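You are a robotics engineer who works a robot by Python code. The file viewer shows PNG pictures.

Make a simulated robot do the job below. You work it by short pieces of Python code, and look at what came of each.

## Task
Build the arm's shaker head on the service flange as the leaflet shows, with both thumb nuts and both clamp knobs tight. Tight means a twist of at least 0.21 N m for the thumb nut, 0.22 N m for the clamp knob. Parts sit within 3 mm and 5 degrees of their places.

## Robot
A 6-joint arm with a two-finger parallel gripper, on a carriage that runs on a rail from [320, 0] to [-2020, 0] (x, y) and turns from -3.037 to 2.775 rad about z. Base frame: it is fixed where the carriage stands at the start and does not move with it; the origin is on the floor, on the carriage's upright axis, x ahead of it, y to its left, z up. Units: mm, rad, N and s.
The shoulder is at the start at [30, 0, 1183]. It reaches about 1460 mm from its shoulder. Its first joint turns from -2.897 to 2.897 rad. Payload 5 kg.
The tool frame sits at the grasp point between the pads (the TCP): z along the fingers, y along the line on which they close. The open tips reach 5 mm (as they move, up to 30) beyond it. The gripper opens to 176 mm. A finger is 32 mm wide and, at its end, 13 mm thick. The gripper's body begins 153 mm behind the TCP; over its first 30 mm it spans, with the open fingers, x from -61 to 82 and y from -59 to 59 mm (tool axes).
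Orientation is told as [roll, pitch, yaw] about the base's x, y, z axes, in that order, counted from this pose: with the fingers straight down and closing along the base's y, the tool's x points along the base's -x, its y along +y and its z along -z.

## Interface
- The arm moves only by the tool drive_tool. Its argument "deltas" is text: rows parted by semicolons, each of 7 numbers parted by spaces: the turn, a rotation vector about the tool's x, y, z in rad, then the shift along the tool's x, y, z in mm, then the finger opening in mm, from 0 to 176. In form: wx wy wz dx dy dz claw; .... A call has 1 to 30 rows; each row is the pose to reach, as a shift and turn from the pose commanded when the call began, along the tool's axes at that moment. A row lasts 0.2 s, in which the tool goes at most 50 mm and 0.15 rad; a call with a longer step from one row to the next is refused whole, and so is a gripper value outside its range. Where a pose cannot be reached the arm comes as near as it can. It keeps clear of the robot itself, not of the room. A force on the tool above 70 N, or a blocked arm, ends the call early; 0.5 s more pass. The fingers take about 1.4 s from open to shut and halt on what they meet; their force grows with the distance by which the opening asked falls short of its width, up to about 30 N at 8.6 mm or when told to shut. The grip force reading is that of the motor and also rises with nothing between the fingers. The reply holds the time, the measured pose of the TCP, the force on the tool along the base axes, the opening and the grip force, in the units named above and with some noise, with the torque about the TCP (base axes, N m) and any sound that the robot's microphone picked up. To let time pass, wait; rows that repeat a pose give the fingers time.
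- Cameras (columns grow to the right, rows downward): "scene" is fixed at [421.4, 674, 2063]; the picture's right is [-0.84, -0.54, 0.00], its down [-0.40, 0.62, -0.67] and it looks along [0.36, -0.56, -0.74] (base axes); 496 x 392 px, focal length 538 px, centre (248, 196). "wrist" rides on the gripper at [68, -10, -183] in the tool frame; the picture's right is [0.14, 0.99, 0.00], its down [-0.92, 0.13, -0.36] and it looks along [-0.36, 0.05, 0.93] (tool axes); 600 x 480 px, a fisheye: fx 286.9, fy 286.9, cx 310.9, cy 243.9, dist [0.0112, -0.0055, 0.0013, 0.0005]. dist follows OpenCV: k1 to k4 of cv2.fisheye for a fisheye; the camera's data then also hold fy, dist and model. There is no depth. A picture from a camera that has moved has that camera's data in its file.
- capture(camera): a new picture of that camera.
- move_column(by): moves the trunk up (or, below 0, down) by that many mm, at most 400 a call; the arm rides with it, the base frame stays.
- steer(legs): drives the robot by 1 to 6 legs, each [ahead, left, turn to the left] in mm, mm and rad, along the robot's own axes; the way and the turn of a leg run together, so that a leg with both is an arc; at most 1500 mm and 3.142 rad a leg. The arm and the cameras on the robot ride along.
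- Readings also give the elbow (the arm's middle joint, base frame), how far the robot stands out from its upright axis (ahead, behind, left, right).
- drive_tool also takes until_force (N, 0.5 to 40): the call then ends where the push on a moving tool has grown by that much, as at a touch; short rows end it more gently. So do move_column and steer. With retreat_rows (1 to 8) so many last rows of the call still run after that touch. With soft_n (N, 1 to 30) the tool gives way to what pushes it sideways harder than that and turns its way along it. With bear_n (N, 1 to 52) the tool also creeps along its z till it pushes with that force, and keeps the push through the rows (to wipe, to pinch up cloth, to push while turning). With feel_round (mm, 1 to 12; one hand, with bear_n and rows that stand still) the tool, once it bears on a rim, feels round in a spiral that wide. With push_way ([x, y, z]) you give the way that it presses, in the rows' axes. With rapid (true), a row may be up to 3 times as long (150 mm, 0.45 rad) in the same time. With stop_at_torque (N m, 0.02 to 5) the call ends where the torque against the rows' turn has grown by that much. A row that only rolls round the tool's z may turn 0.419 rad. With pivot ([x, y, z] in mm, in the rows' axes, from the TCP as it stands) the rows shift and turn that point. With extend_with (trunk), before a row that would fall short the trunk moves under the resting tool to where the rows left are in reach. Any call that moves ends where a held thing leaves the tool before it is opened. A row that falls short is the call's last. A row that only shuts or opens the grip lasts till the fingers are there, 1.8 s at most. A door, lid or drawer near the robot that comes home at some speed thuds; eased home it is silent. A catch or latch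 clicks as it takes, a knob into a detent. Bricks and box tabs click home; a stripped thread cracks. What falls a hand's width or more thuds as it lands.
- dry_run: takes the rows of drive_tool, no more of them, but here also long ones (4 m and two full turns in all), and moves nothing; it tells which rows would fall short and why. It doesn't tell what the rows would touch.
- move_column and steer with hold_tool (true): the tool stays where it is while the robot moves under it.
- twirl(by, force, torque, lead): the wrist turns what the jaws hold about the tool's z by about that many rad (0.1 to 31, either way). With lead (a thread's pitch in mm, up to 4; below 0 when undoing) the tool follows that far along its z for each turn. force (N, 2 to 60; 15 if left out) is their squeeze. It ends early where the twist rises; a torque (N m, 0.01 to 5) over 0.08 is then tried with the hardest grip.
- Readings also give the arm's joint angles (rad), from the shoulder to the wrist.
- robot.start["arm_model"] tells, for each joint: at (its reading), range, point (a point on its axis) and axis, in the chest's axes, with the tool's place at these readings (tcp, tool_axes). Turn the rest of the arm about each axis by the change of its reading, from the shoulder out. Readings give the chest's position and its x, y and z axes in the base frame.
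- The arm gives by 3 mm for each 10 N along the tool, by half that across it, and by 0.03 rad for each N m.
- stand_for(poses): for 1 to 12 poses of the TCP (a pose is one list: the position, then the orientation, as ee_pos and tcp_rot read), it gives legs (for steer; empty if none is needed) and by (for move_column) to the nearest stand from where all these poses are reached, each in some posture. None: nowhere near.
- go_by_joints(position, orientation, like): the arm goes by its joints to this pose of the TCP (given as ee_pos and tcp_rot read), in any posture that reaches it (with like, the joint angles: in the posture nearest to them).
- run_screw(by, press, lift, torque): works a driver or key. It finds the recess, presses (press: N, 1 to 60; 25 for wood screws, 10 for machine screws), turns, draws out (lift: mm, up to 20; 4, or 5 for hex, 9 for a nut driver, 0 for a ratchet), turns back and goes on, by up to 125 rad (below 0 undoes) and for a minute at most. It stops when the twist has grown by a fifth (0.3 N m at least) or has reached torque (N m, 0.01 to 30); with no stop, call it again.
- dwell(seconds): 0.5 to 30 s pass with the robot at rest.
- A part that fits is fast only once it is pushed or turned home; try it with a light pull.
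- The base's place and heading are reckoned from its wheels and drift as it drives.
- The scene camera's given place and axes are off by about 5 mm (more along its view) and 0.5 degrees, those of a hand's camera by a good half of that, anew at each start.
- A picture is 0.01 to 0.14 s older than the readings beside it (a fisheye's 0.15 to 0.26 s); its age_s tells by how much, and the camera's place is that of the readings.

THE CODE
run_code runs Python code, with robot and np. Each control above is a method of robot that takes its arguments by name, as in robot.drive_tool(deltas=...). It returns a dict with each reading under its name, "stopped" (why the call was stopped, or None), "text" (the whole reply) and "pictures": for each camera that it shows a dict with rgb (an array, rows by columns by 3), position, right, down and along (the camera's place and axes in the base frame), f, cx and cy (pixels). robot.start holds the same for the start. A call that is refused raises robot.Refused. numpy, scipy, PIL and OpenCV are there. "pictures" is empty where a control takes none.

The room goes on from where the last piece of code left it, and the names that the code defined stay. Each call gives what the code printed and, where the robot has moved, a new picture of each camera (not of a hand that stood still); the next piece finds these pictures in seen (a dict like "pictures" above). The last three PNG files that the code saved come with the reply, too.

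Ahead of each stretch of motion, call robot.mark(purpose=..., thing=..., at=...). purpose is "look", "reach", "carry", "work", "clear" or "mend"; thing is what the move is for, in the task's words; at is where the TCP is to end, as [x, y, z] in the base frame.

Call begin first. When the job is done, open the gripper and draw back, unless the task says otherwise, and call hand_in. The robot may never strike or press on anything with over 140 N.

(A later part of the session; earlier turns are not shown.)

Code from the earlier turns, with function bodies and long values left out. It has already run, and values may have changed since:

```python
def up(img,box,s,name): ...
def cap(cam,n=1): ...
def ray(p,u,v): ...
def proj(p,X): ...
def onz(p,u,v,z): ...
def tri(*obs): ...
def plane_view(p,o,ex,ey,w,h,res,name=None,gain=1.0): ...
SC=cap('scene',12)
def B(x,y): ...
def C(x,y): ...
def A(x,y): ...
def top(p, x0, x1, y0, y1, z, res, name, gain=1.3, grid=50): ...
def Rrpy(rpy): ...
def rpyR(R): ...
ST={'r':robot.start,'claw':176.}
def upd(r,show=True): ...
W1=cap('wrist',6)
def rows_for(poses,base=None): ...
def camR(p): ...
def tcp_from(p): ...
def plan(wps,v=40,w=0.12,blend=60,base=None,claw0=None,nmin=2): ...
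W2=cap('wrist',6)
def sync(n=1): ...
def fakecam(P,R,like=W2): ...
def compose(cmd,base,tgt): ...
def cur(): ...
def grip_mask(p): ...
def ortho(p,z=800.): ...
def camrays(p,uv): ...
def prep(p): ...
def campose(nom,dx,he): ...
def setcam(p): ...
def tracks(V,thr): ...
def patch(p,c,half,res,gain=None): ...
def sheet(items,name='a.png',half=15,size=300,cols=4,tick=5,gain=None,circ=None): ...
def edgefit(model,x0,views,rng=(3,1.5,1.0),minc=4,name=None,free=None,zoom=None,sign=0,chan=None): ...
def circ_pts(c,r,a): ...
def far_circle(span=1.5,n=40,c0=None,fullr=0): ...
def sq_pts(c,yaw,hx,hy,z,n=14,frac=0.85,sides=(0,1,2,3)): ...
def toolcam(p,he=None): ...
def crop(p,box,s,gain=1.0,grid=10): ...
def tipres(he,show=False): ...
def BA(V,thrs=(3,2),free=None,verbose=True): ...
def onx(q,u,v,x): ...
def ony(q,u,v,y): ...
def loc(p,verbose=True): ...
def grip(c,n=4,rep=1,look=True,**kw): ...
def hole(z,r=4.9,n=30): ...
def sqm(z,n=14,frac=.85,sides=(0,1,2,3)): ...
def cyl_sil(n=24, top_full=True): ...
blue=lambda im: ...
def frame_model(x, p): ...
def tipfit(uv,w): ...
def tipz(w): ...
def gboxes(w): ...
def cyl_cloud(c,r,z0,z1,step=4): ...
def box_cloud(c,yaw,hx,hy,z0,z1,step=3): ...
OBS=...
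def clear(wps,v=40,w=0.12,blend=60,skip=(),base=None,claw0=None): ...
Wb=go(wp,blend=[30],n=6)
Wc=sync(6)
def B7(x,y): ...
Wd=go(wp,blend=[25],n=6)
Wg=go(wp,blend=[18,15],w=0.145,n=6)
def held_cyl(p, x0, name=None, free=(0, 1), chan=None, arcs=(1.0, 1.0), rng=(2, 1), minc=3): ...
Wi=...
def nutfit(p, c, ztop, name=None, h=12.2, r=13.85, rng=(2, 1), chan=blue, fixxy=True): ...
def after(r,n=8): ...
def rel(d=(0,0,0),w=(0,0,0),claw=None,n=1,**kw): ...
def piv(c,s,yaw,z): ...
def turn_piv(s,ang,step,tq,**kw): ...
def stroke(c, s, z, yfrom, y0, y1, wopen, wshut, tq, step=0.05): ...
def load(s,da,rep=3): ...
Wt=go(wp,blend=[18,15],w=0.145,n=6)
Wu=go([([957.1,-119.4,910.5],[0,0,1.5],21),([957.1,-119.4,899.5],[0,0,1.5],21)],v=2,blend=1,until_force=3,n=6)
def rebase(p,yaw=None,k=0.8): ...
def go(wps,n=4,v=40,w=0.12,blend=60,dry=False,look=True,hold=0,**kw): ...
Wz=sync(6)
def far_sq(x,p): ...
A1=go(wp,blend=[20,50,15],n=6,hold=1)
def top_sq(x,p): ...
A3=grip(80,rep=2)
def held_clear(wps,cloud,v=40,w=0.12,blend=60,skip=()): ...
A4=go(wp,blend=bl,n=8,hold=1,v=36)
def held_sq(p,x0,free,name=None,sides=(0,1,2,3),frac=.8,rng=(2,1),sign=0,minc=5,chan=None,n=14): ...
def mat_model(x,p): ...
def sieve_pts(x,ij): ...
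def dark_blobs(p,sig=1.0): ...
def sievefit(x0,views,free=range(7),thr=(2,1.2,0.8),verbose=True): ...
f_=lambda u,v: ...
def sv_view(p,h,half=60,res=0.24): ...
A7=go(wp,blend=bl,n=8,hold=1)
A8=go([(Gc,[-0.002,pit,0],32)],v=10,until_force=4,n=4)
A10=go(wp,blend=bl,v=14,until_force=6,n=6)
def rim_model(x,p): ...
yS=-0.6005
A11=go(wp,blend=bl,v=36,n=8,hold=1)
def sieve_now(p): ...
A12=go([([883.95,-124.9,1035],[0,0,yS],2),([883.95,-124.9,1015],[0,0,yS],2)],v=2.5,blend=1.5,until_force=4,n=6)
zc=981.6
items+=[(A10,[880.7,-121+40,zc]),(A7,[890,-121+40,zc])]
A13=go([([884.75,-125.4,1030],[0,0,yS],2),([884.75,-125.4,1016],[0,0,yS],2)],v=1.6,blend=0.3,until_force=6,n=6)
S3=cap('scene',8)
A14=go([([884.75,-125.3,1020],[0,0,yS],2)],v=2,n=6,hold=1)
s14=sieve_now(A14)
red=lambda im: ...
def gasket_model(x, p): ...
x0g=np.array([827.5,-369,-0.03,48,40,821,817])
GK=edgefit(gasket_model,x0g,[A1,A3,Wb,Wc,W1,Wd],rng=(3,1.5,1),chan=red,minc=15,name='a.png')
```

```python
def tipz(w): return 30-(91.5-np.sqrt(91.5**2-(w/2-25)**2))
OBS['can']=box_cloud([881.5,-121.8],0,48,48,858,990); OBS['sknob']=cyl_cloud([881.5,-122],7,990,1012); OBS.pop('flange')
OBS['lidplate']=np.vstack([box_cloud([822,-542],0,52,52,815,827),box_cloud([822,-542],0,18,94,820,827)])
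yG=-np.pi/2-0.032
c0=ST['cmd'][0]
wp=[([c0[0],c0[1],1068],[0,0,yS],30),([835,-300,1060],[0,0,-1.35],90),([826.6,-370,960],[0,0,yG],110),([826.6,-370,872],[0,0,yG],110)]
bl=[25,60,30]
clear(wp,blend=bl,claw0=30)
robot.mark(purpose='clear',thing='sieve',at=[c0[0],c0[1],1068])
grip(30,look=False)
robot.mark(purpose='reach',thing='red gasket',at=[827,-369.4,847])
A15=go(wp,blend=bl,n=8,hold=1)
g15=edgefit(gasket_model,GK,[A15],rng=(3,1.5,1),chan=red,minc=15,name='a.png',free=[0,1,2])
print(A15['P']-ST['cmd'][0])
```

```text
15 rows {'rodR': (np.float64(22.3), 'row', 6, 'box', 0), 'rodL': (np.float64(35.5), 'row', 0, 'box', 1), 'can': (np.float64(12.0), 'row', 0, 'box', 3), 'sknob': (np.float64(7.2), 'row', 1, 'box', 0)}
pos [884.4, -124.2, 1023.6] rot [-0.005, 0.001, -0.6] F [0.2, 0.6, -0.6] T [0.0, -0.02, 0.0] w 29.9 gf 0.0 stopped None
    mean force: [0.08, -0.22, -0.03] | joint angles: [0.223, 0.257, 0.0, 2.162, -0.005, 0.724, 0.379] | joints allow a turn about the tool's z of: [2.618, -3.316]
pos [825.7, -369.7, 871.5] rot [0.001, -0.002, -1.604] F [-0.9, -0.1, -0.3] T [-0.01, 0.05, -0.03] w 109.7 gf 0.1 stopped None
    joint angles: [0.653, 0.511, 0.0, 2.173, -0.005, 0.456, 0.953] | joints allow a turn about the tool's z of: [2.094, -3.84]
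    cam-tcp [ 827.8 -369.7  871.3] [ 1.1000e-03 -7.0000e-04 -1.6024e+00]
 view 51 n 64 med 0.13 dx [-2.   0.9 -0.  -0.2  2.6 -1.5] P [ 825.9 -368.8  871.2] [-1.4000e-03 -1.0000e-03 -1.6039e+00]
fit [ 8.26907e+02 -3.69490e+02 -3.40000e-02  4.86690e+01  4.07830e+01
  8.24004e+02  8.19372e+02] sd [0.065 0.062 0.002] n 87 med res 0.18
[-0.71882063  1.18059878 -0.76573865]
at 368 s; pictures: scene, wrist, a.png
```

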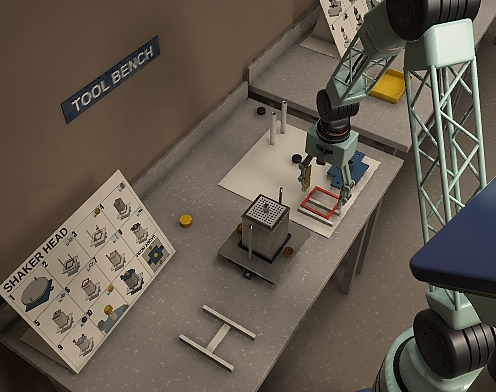

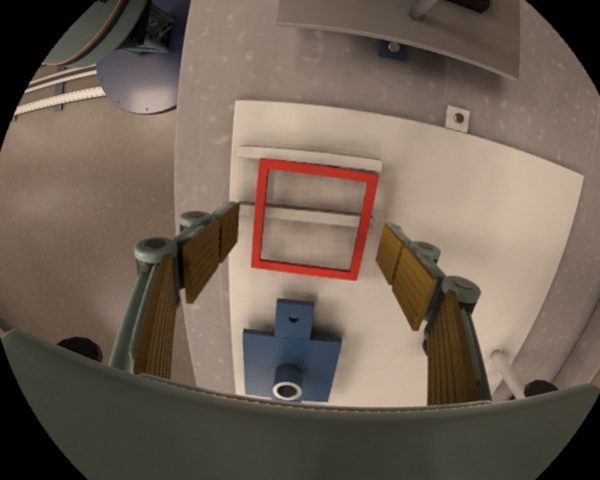

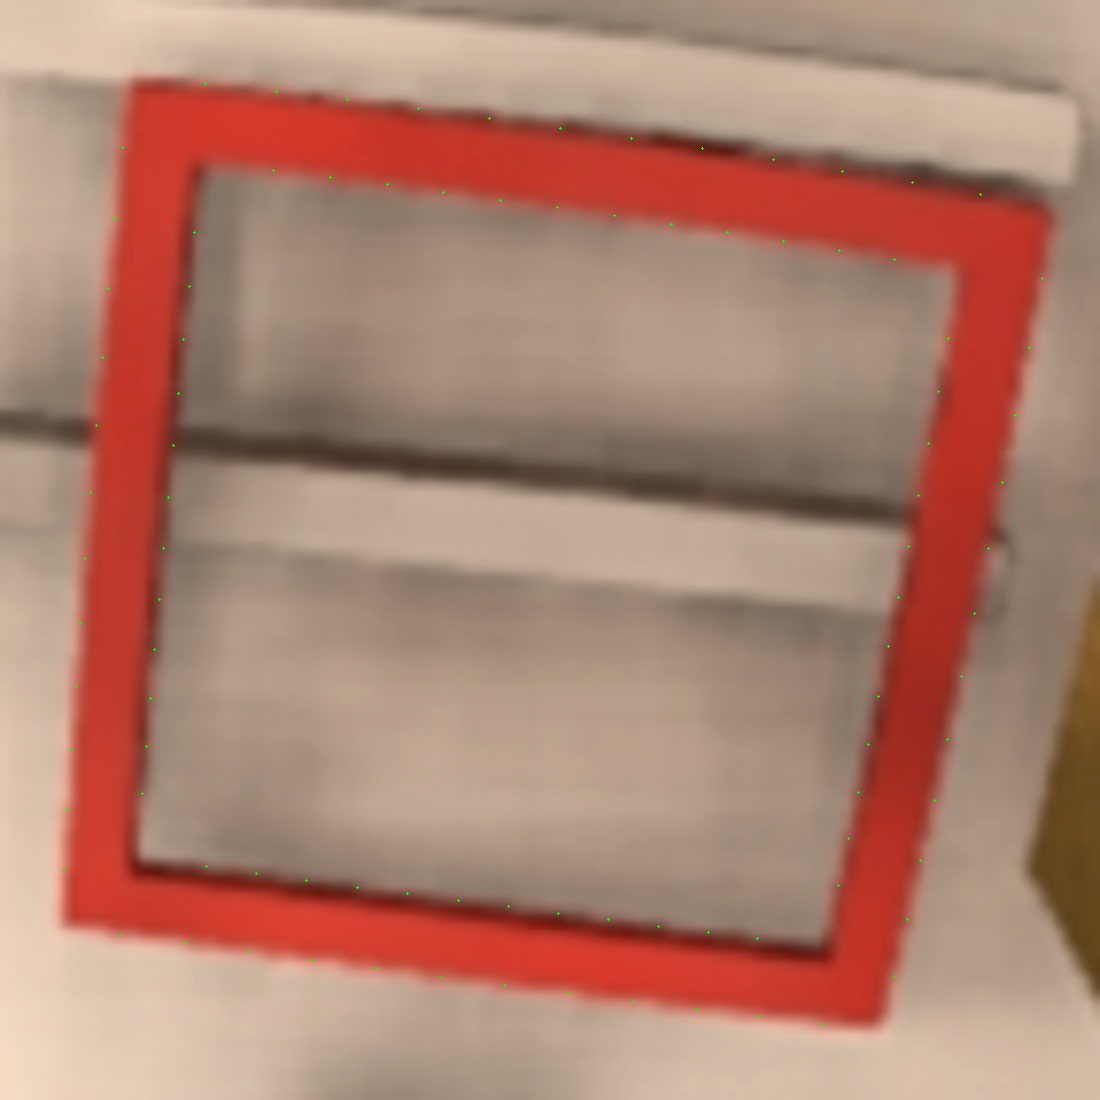

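```python
A16=go([([827.6,-370.6,847.0],[0,0,yG-0.001],110)],v=8,until_force=3,n=4,hold=1)
print(A16['P'])
assert not ST['r']['stopped']
A17=grip(92.5,rep=2); loc(A17)
g17=edgefit(gasket_model,g15,[A17],rng=(2,1),chan=red,minc=15,name='a.png',free=[0,1,2])
```

```text
pos [826.2, -370.0, 846.1] rot [0.001, -0.002, -1.604] F [0.8, 0.5, 0.3] T [0.01, 0.01, 0.01] w 109.7 gf 0.1 stopped None
    joint angles: [0.653, 0.55, 0.0, 2.182, -0.005, 0.408, 0.953] | joints allow a turn about the tool's z of: [2.094, -3.84]
    cam-tcp [ 828.  -370.8  846.7] [-1.0000e-04 -7.0000e-04 -1.6042e+00]
 view 52 n 51 med 0.16 dx [-1.   1.1  0.5 -1.3 -0.1  0.7] P [ 827.  -369.7  847.2] [ 0.     -0.0021 -1.6035]
[ 827.01810399 -369.73073474  847.24412111]
pos [826.1, -369.8, 846.3] rot [0.001, -0.002, -1.604] F [0.1, 0.0, -0.8] T [0.03, -0.01, -0.02] w 97.1 gf 13.9 stopped None
    mean force: [-0.18, -0.09, -0.04] | joint angles: [0.653, 0.55, 0.0, 2.182, -0.005, 0.408, 0.953] | joints allow a turn about the tool's z of: [2.094, -3.84]
    cam-tcp [ 827.8 -370.7  846.9] [-1.0000e-04 -7.0000e-04 -1.6042e+00]
 view 53 n 48 med 0.14 dx [-0.9  1.  -0.5 -1.7 -0.7  0.8] P [ 826.9 -369.7  846.4] [ 6.0000e-04 -2.4000e-03 -1.6034e+00]
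fit [ 8.26900e+02 -3.69417e+02 -3.40000e-02  4.86690e+01  4.07830e+01
  8.24004e+02  8.19372e+02] sd [0.058 0.056 0.002] n 82 med res 0.12
at 371 s; pictures: scene, wrist, a.png
```

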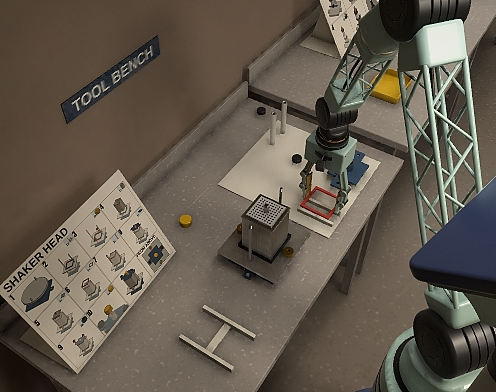

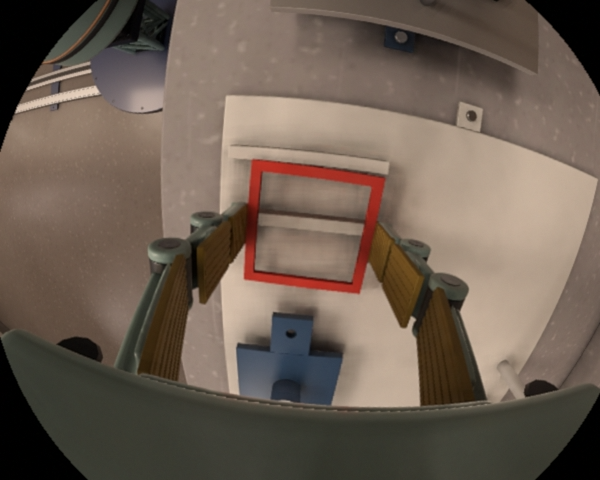

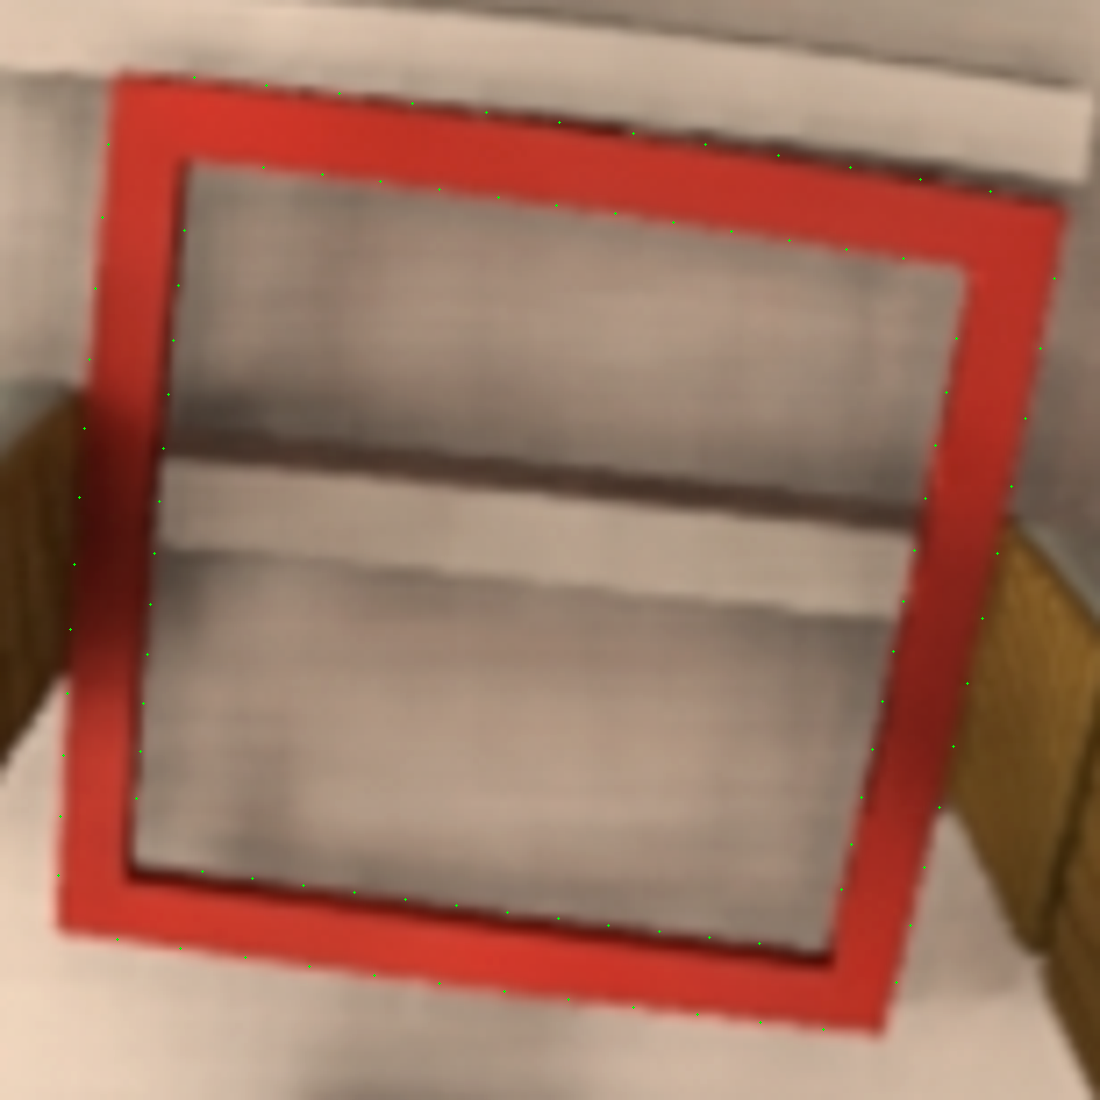

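```python
robot.mark(purpose='carry',thing='gasket onto the sieve',at=[881.5,-122,1012])
GIT=A17['R'].T@(np.array([g17[0],g17[1],819.4])-A17['P']); gyaw=g17[2]-rpyR(A17['R'])[2]; print(GIT,gyaw)
cloudG=box_cloud([0,0],0,48.7,48.7,GIT[2]-5,GIT[2])
yP=-gyaw+0.0
wp=[([828,-368,1068],[0,0,yG],92.5),([881.6,-123,1068],[0,0,yP],92.5),([881.6,-123,1023],[0,0,yP],92.5)]
bl=[90,28]
clear(wp,blend=bl,claw0=97); held_clear(wp,cloudG,blend=bl)
A18=go(wp,blend=bl,v=38,n=8,hold=1)
def gasket_now(p,name=None):
    global x0g
    c=p['P']+p['R']@GIT; x0g=np.array([c[0],c[1],rpyR(p['R'])[2]+gyaw,48.67,40.78,c[2]+4.6,c[2]]); print('pred',np.round(x0g,3))
    return edgefit(gasket_model,x0g,[p],rng=(2,1),chan=lambda im:im[...,0]-im[...,1],minc=8,name=name,free=[0,1,2])
g18=gasket_now(A18,'a.png')
s18=sievefit(s14,[A18],free=[0,1,2,5])
```

```text
[3.61906135e-01 1.33266735e-02 2.70115774e+01] 1.569846156508068
15 rows {'rodR': (np.float64(37.7), 'row', 10, 'box', 0), 'can': (np.float64(5.5), 'row', 14, 'box', 0), 'sknob': (np.float64(39.2), 'row', 13, 'box', 3)}
held {'rodR': (np.float64(20.3), 13), 'rodL': (np.float64(25.6), 14), 'can': (np.float64(6.0), 14), 'sknob': (np.float64(29.0), 11), 'lidplate': (np.float64(28.3), 0)}
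pos [882.7, -123.0, 1021.2] rot [0.001, 0.001, -1.576] F [0.4, -0.8, -0.6] T [0.0, -0.04, -0.01] w 97.1 gf 13.7 stopped None
    joint angles: [0.223, 0.253, 0.0, 2.171, 0.003, 0.716, 1.349] | joints allow a turn about the tool's z of: [1.571, -4.363]
    cam-tcp [ 883.  -122.9 1023. ] [ 4.3000e-03  1.1000e-03 -1.5758e+00]
 view 54 n 198 med 0.12 dx [-0.3  0.6  0.7  0.7  4.7 -0.1] P [ 882.7 -122.4 1023.7] [-5.0000e-04  1.8000e-03 -1.5759e+00]
pred [ 8.82735e+02 -1.21945e+02 -6.00000e-03  4.86700e+01  4.07800e+01
  1.00130e+03  9.96700e+02]
fit [ 8.82479e+02 -1.22232e+02 -5.00000e-03  4.86700e+01  4.07800e+01
  1.00130e+03  9.96700e+02] sd [0.066 0.052 0.002] n 82 med res 0.15
sieve [ 8.81438e+02 -1.22175e+02  9.90185e+02 -8.00000e-03  3.00000e-03
  2.00000e-03  7.59600e+00] sd [0.017 0.044 0.132 0.001] [75] med 0.06
at 374 s; pictures: scene, wrist, a.png
```

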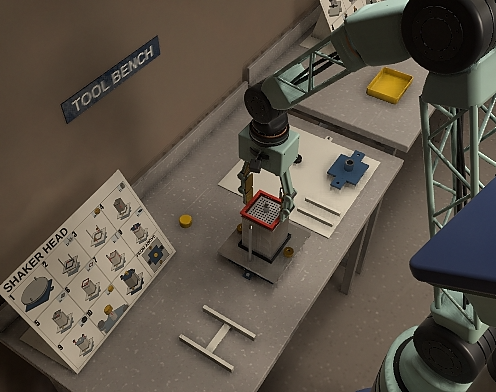

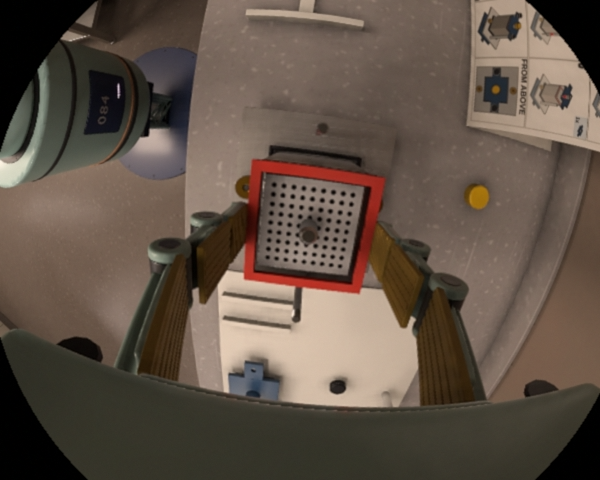

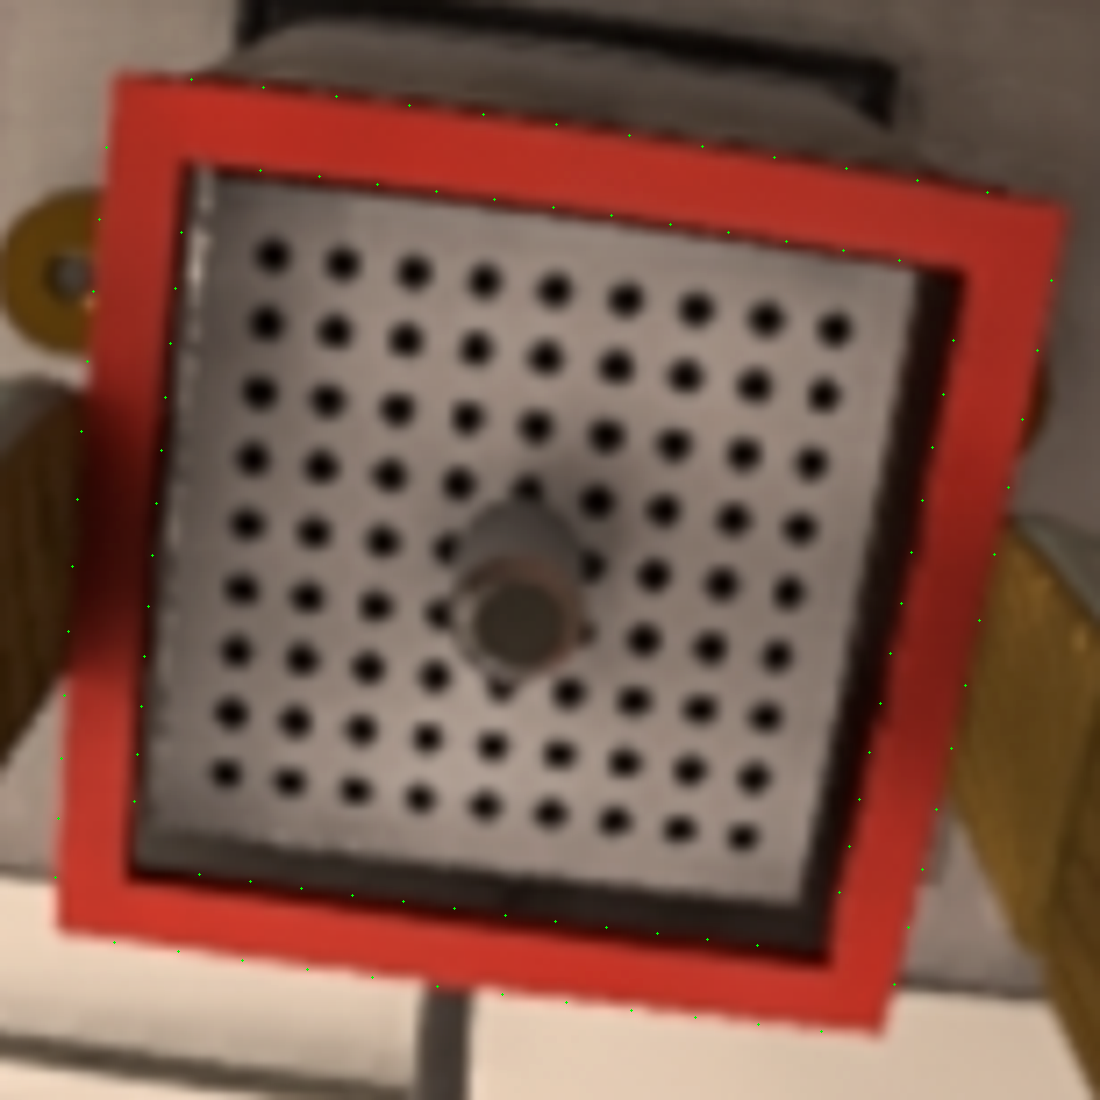

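```python
A19=go([([880.5,-123,1020.5],[0,0,yP+0.006],92.5),([880.5,-123,1008],[0,0,yP+0.006],92.5)],v=2,blend=1,until_force=3,n=8)
g19=gasket_now(A19,'a.png')
s19=sievefit(s14,[A19],free=[0,1,2,5])
```

```text
pos [879.6, -122.7, 1013.4] rot [0.001, 0.001, -1.566] F [0.2, -0.4, -0.4] T [-0.02, 0.02, -0.02] w 97.1 gf 14.1 stopped stopped in row 9: the force on the tool changed by as much as was asked; the commanded pose now lies on the row's line, as far along as the tool got
    joint angles: [0.223, 0.262, 0.0, 2.183, 0.0, 0.693, 1.34] | joints allow a turn about the tool's z of: [1.571, -4.363]
    cam-tcp [ 881.6 -123.5 1012.4] [ 3.200e-03 -1.000e-04 -1.567e+00]
    cmd now [ 880.5 -123.  1013. ]
 view 55 n 204 med 0.09 dx [-0.5  1.   0.3 -0.3 -0.5 -0.3] P [ 881.1 -122.5 1012.7] [ 3.7000e-03 -4.0000e-04 -1.5673e+00]
pred [ 8.81250e+02 -1.22173e+02  3.00000e-03  4.86700e+01  4.07800e+01
  9.90337e+02  9.85737e+02]
fit [ 8.81120e+02 -1.22545e+02  2.00000e-03  4.86700e+01  4.07800e+01
  9.90337e+02  9.85737e+02] sd [0.08  0.077 0.002] n 81 med res 0.31
sieve [ 8.81360e+02 -1.22197e+02  9.90102e+02 -8.00000e-03  3.00000e-03
  2.00000e-03  7.59600e+00] sd [0.016 0.043 0.122 0.001] [74] med 0.06
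at 376 s; pictures: scene, wrist, a.png
```

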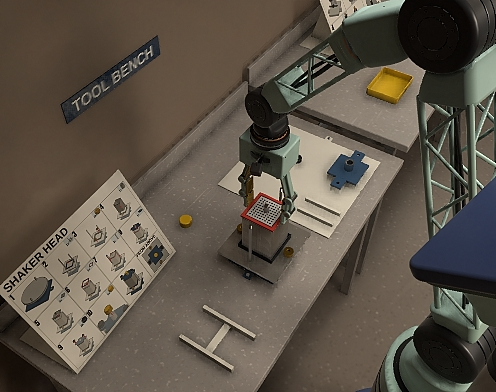

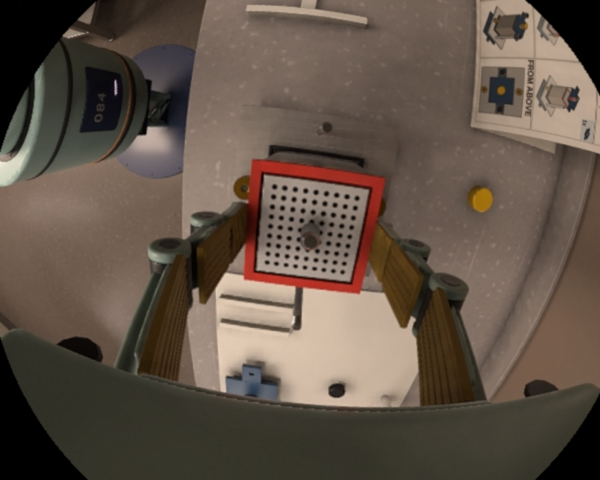

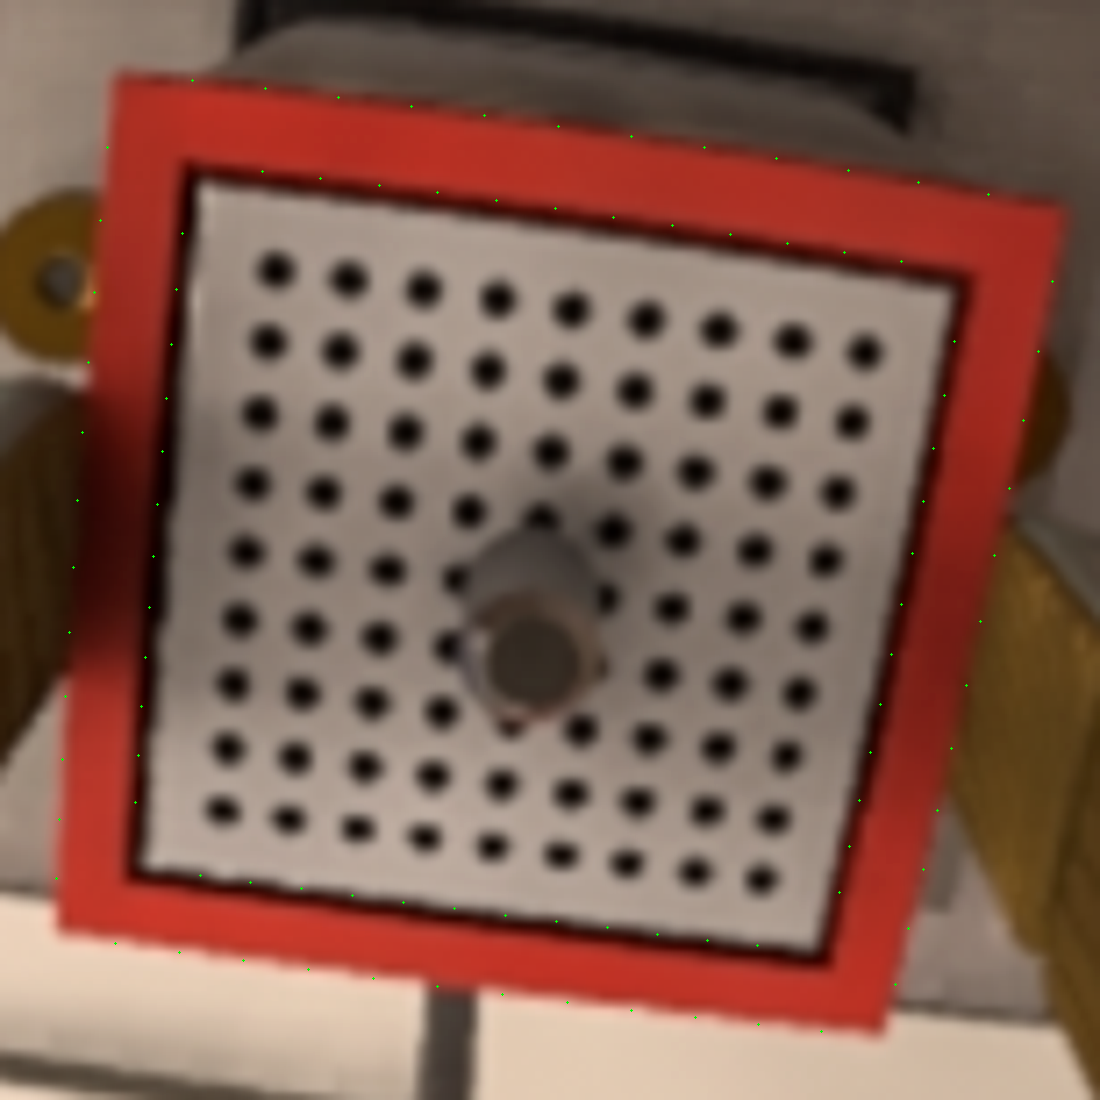

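```python
sp1=[1104,-533,938]; sp2=[1104,-602,938]
sheet([(W1,sp1),(A1,sp1),(W2,sp1),(SC,sp1),(W1,sp2),(A1,sp2),(W2,sp2),(SC,sp2)],half=25,tick=5,size=380)
rl=[880.6,-44.9,1011]; rr_=[880.6,-196.9,1011]
sheet([(p,rl) for p in (Wg,Wz,A4,A18,A19,A11)]+[(p,rr_) for p in (Wg,Wz,Wt,Wu,A1,A19)],'b.png',half=12,tick=2,size=250,cols=6,circ=[4])
crop(A1,(150,295,270,400),9,1.3).save('c.png')
```

```text
at 376 s; pictures: a.png, b.png, c.png
```

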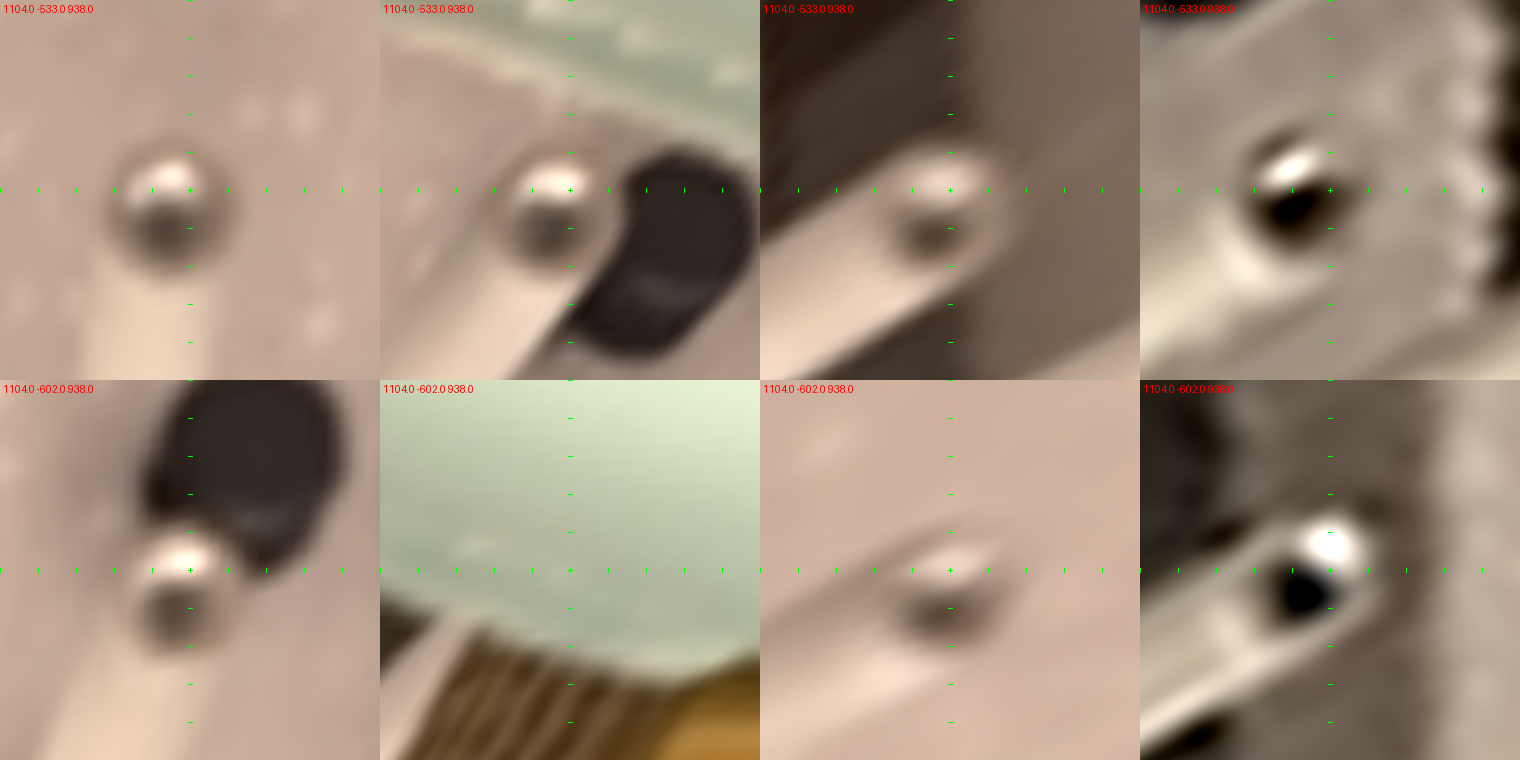

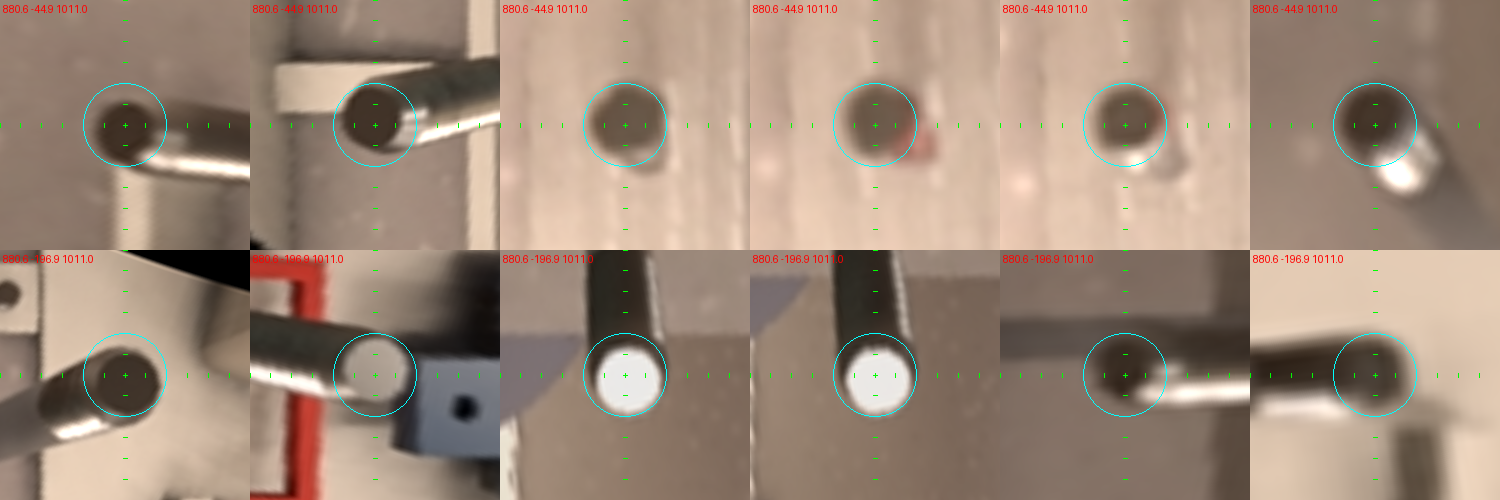

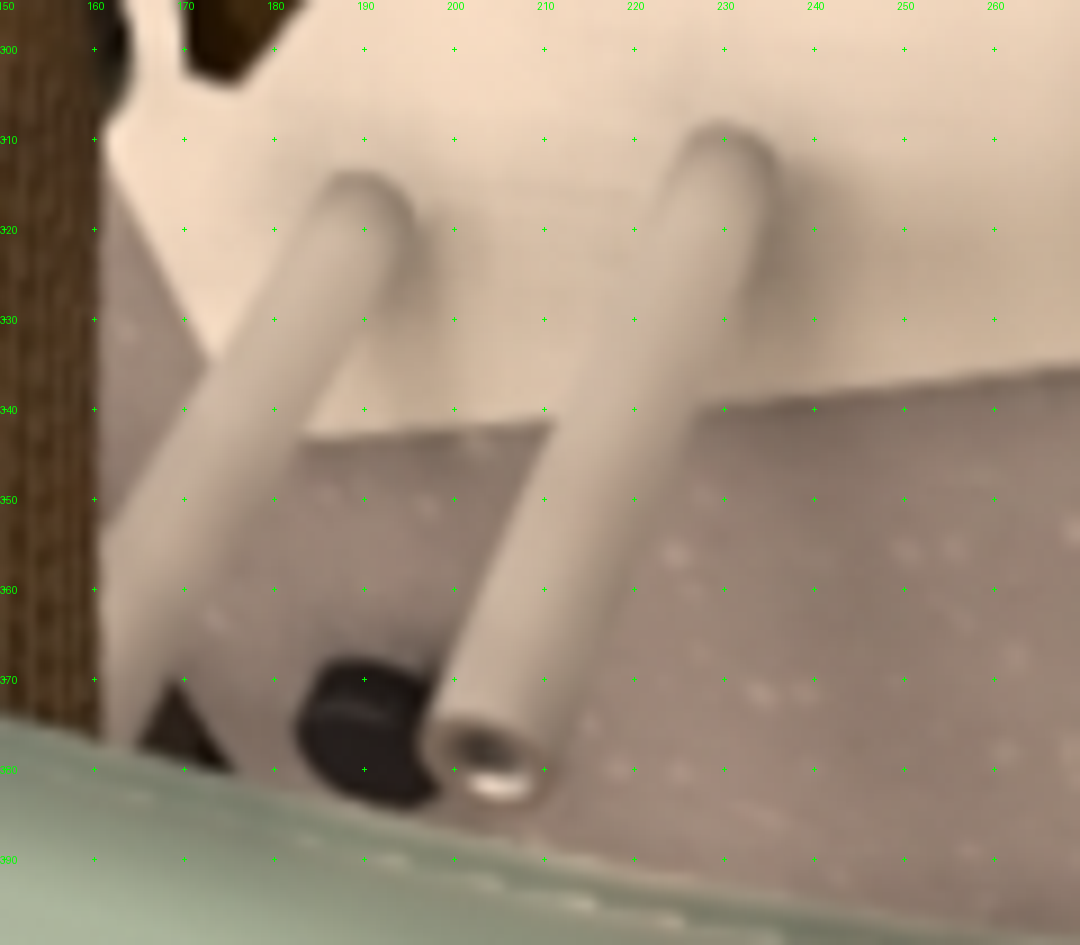

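```python
OBS['sp1']=cyl_cloud([1101.4,-530.5],8,805,938); OBS['sp2']=cyl_cloud([1101,-600.5],8,805,938); OBS['can']=box_cloud([881.4,-122.2],0,48.7,48.7,858,990.5)
RL=np.array([880.9,-44.9]); RR=np.array([880.5,-197.0])
yH=-np.pi/2
c0=ST['cmd'][0]
wp=[([c0[0],c0[1],1072],[0,0,yH],112),([1101.4,-531.3,1050],[0,0,yH],36),([1101.4,-531.3,978],[0,0,yH],36)]
bl=[35,50]
clear(wp,blend=bl,claw0=112)
robot.mark(purpose='clear',thing='gasket',at=[c0[0],c0[1],1072])
A20=grip(112); loc(A20)
robot.mark(purpose='reach',thing='first spacer tube',at=[1101.4,-530.5,912])
A21=go(wp,blend=bl,n=8,hold=1)
def topc(z): return lambda x,p: circ_pts([x[0],x[1],z],x[2],np.linspace(0,2*np.pi,36,endpoint=False))
sheet([(A21,[1101.4,-530.5,938]),(A21,[1101,-600.5,938]),(A21,[1101.4,-530.5,805]),(A21,[1101,-600.5,805])],half=14,tick=2,size=380,circ=[5,8])
print(A21['P']-ST['cmd'][0])
```

```text
17 rows {'rodR': (np.float64(28.9), 'row', 5, 'box', 3), 'sp1': (np.float64(14.3), 'row', 16, 'box', 0), 'sp2': (np.float64(49.3), 'row', 16, 'box', 3), 'can': (np.float64(6.3), 'row', 0, 'box', 0), 'sknob': (np.float64(46.2), 'row', 3, 'box', 3)}
pos [879.6, -122.7, 1013.4] rot [0.001, 0.001, -1.566] F [-0.7, 0.2, -0.6] T [-0.01, -0.02, 0.02] w 111.6 gf 0.1 stopped None
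    mean force: [-0.41, 0.15, 0.21] | joint angles: [0.223, 0.264, 0.0, 2.183, 0.0, 0.693, 1.34] | joints allow a turn about the tool's z of: [1.571, -4.363]
    cam-tcp [ 881.7 -123.5 1012.3] [ 3.1000e-03 -2.0000e-04 -1.5669e+00]
 view 56 n 202 med 0.10 dx [-0.6  0.9  0.3 -0.5  0.2 -0.2] P [ 881.2 -122.6 1012.7] [ 2.9000e-03 -7.0000e-04 -1.5671e+00]
pos [1102.0, -530.8, 979.1] rot [0.001, -0.004, -1.571] F [-0.3, -0.3, -0.2] T [-0.01, 0.01, 0.02] w 36.0 gf 0.1 stopped None
    joint angles: [0.609, 0.777, 0.0, 1.286, -0.003, 1.075, 0.96] | joints allow a turn about the tool's z of: [1.92, -3.84]
    cam-tcp [1104.8 -533.3  978. ] [-4.0000e-04 -6.1000e-03 -1.5681e+00]
 view 57 n 81 med 0.10 dx [-3.3  1.3  0.1  3.7 -2.6 -1.7] P [1101.6 -532.   978.2] [ 0.0022 -0.0023 -1.5699]
[ 0.15245052 -0.66785034  0.15351403]
at 381 s; pictures: scene, wrist, a.png
```

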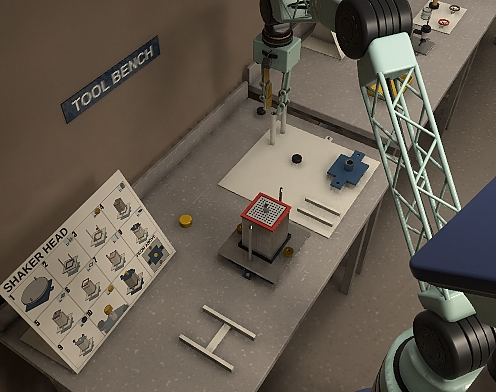

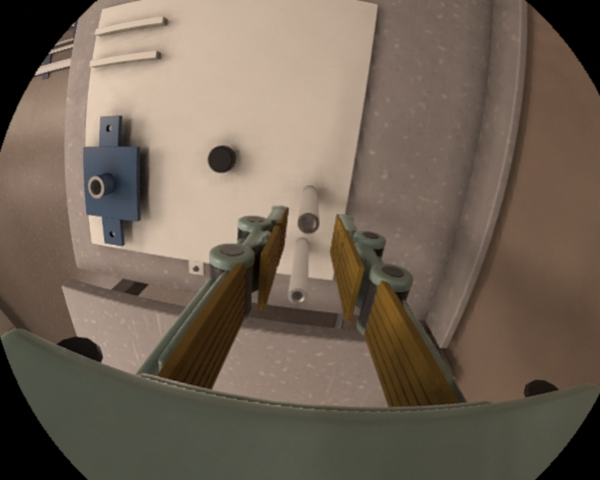

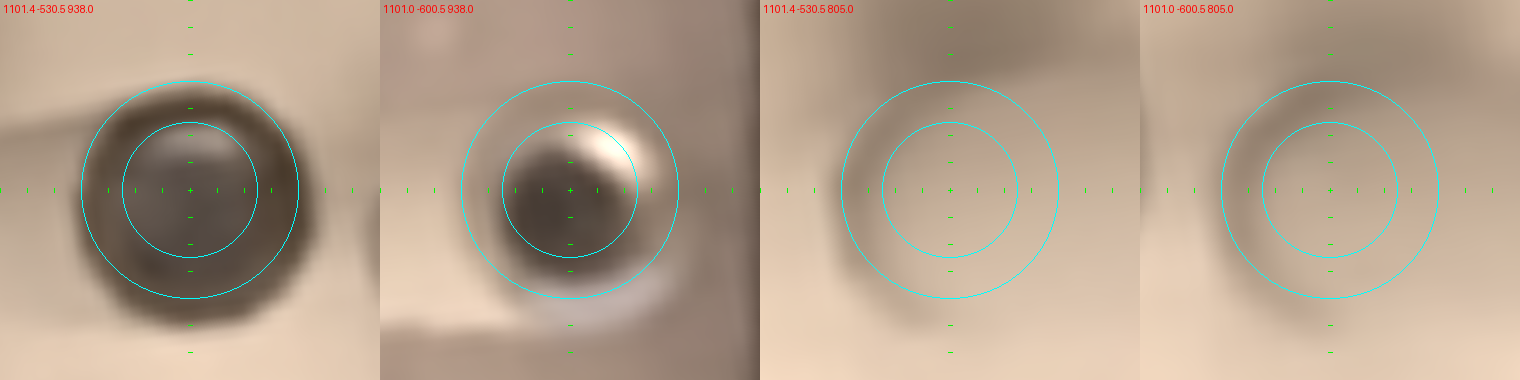

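```python
A22=go([([1099.9,-530.6,970],[0,0,yH],36),([1099.9,-530.6,911.5],[0,0,yH],36)],v=20,blend=4,n=4)
def tube_top(p,z,x0=(0,0,8.8),name=None):
    q=toolcam(p); return edgefit(lambda x,_:circ_pts([x[0],x[1],z],x[2],np.r_[np.linspace(-1.0,1.0,16),np.pi+np.linspace(-1.2,1.2,20)]),x0,[q],rng=(2.5,1.2),name=name,zoom=600,minc=4)
t=tube_top(A22,A22['P'][2]-938)
assert np.abs(t[:2]).max()<3
A23=grip(6,rep=2); loc(A23); zt1=A23['P'][2]-938; zb1=A23['P'][2]-805
t=tube_top(A23,zt1,name='a.png')
crop(A23,(270,160,350,290),8,1.3).save('b.png')
```

```text
pos [1100.7, -530.6, 911.9] rot [-0.001, -0.004, -1.571] F [0.4, -0.6, -0.2] T [0.02, 0.0, -0.01] w 36.0 gf 0.1 stopped None
    joint angles: [0.611, 0.822, 0.0, 1.346, -0.003, 0.972, 0.96] | joints allow a turn about the tool's z of: [1.92, -3.84]
    cam-tcp [1100.5 -531.7  912.8] [ 0.0031 -0.003  -1.5709]
 view 58 n 72 med 0.13 dx [-0.6  1.2 -0.9 -0.1  1.4  1. ] P [1099.9 -530.5  912. ] [ 0.0017 -0.0031 -1.5699]
fit [-0.568  0.132  8.881] sd [0.056 0.073 0.045] n 35 med res 0.12
pos [1100.7, -530.5, 911.8] rot [-0.001, -0.004, -1.571] F [0.5, -0.9, 0.7] T [0.01, 0.01, 0.04] w 17.8 gf 29.6 stopped None
    mean force: [-0.16, 0.02, -0.01] | joint angles: [0.609, 0.822, 0.0, 1.346, -0.003, 0.972, 0.96] | joints allow a turn about the tool's z of: [1.92, -3.84]
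    cam-tcp [1100.5 -531.7  912.7] [ 0.0028 -0.0031 -1.5709]
 view 59 n 82 med 0.10 dx [-1.   0.9 -1.  -0.9 -0.5  1.2] P [1099.5 -530.8  911.7] [ 0.0033 -0.004  -1.5697]
fit [-0.345  0.113  8.897] sd [0.053 0.085 0.046] n 33 med res 0.10
at 384 s; pictures: scene, wrist, a.png, b.png
```

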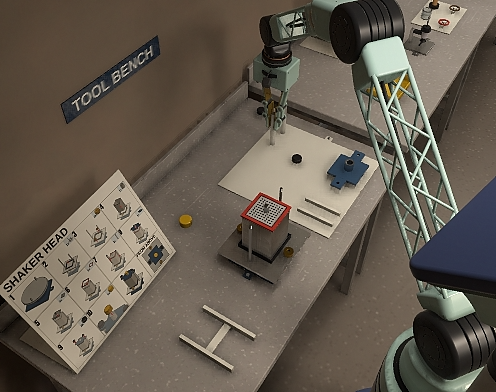

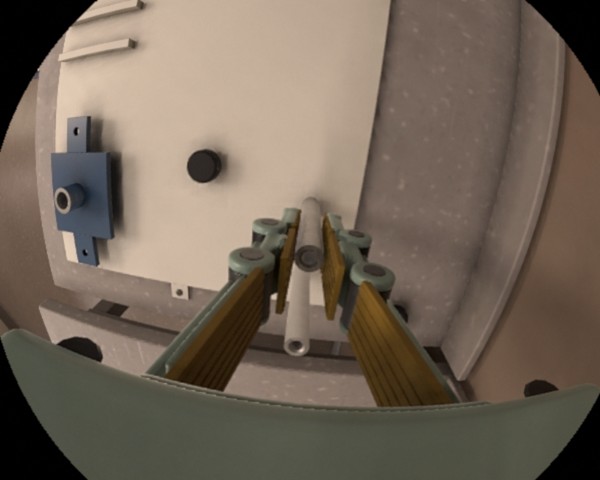

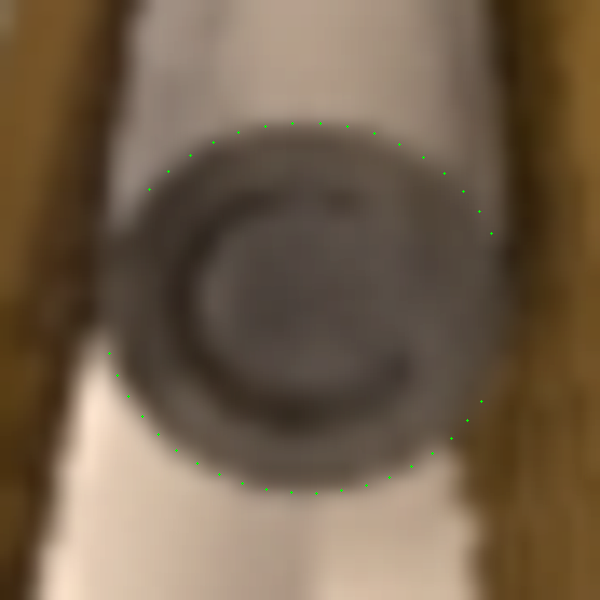

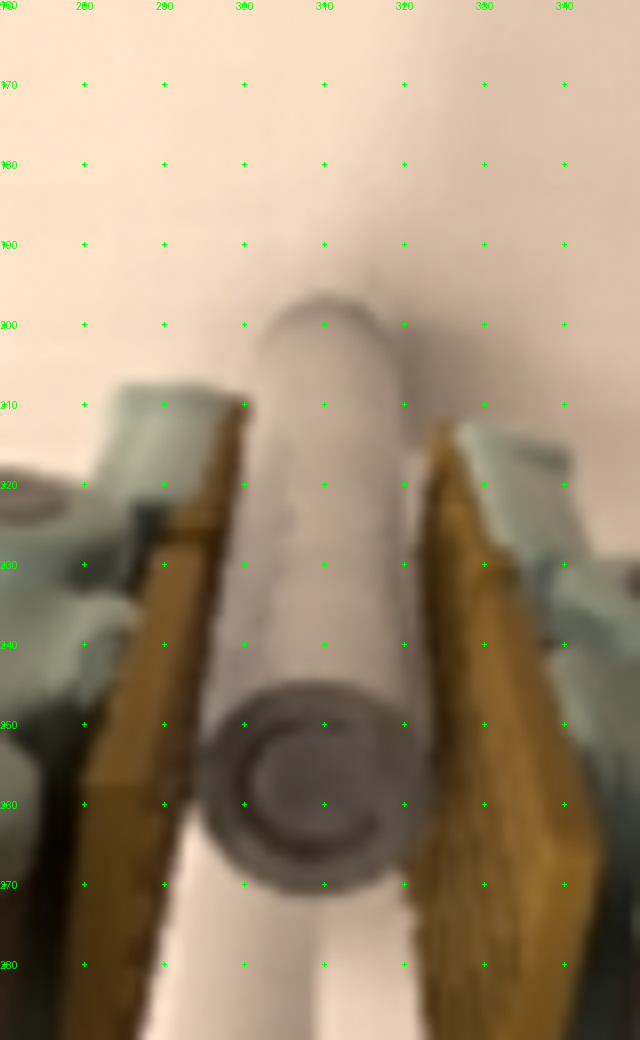

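```python
robot.mark(purpose='carry',thing='first spacer onto its rod',at=[880.9,-44.9,965])
cloudT=cyl_cloud([0,0],9,zt1,zb1); OBS.pop('sp1')
wp=[([1099.9,-530.6,1142],[0,0,yH],6),([900,-75,1142],[0,0,yH],6),([880.5,-45.2,1134],[0,0,yH],6),([880.5,-45.2,1124],[0,0,yH],6)]
bl=[90,15,5]
held_clear(wp,cloudT,blend=bl,v=42)
A24=go(wp,blend=bl,v=42,n=10,hold=1)
def tube_bot(p,z,x0,name=None,r=8.9):
    q=toolcam(p); return edgefit(lambda x,_:circ_pts([x[0],x[1],z],r,np.linspace(-1.45,1.45,30)),x0,[q],rng=(2,1),name=name,zoom=600,minc=2)
t=tube_top(A24,zt1); b=tube_bot(A24,zb1,[0,0],'a.png')
print('top',A24['P']+A24['R']@[t[0],t[1],zt1],'bottom',A24['P']+A24['R']@[b[0],b[1],zb1])
crop(A24,(280,160,340,280),9,1.5).save('b.png')
sheet([(A24,[*RL,1011]),(A24,A24['P']+A24['R']@[b[0],b[1],zb1]),(A24,[*RL,858])],'c.png',half=16,tick=2,size=480,cols=3,circ=[4,8.9])
```

```text
held {'rodL': (np.float64(7.7), 20), 'can': (np.float64(33.0), 20), 'sknob': (np.float64(30.9), 17)}
pos [880.5, -43.8, 1124.4] rot [-0.001, 0.002, -1.571] F [-0.1, 0.4, -1.3] T [0.04, 0.01, 0.0] w 17.8 gf 29.8 stopped None
    joint angles: [0.082, 0.136, 0.0, 2.072, 0.002, 0.935, 1.485] | joints allow a turn about the tool's z of: [1.396, -4.363]
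    cam-tcp [ 883.4  -43.4 1123.6] [ 1.3000e-03  3.7000e-03 -1.5693e+00]
 view 60 n 252 med 0.11 dx [ -1.2  -0.1   3.3 -13.3  -5.1  -0.6] P [ 882.2  -43.5 1126.9] [ 0.0064 -0.0097 -1.5699]
fit [-0.261  0.162  8.892] sd [0.078 0.122 0.068] n 25 med res 0.15
fit [0.596 0.334] sd [0.126 0.169] n 28 med res 0.20
top [ 882.24152329  -43.55444262 1153.20003906] bottom [ 883.26421371  -43.98518633 1020.20179904]
at 388 s; pictures: scene, wrist, a.png, b.png, c.png
```

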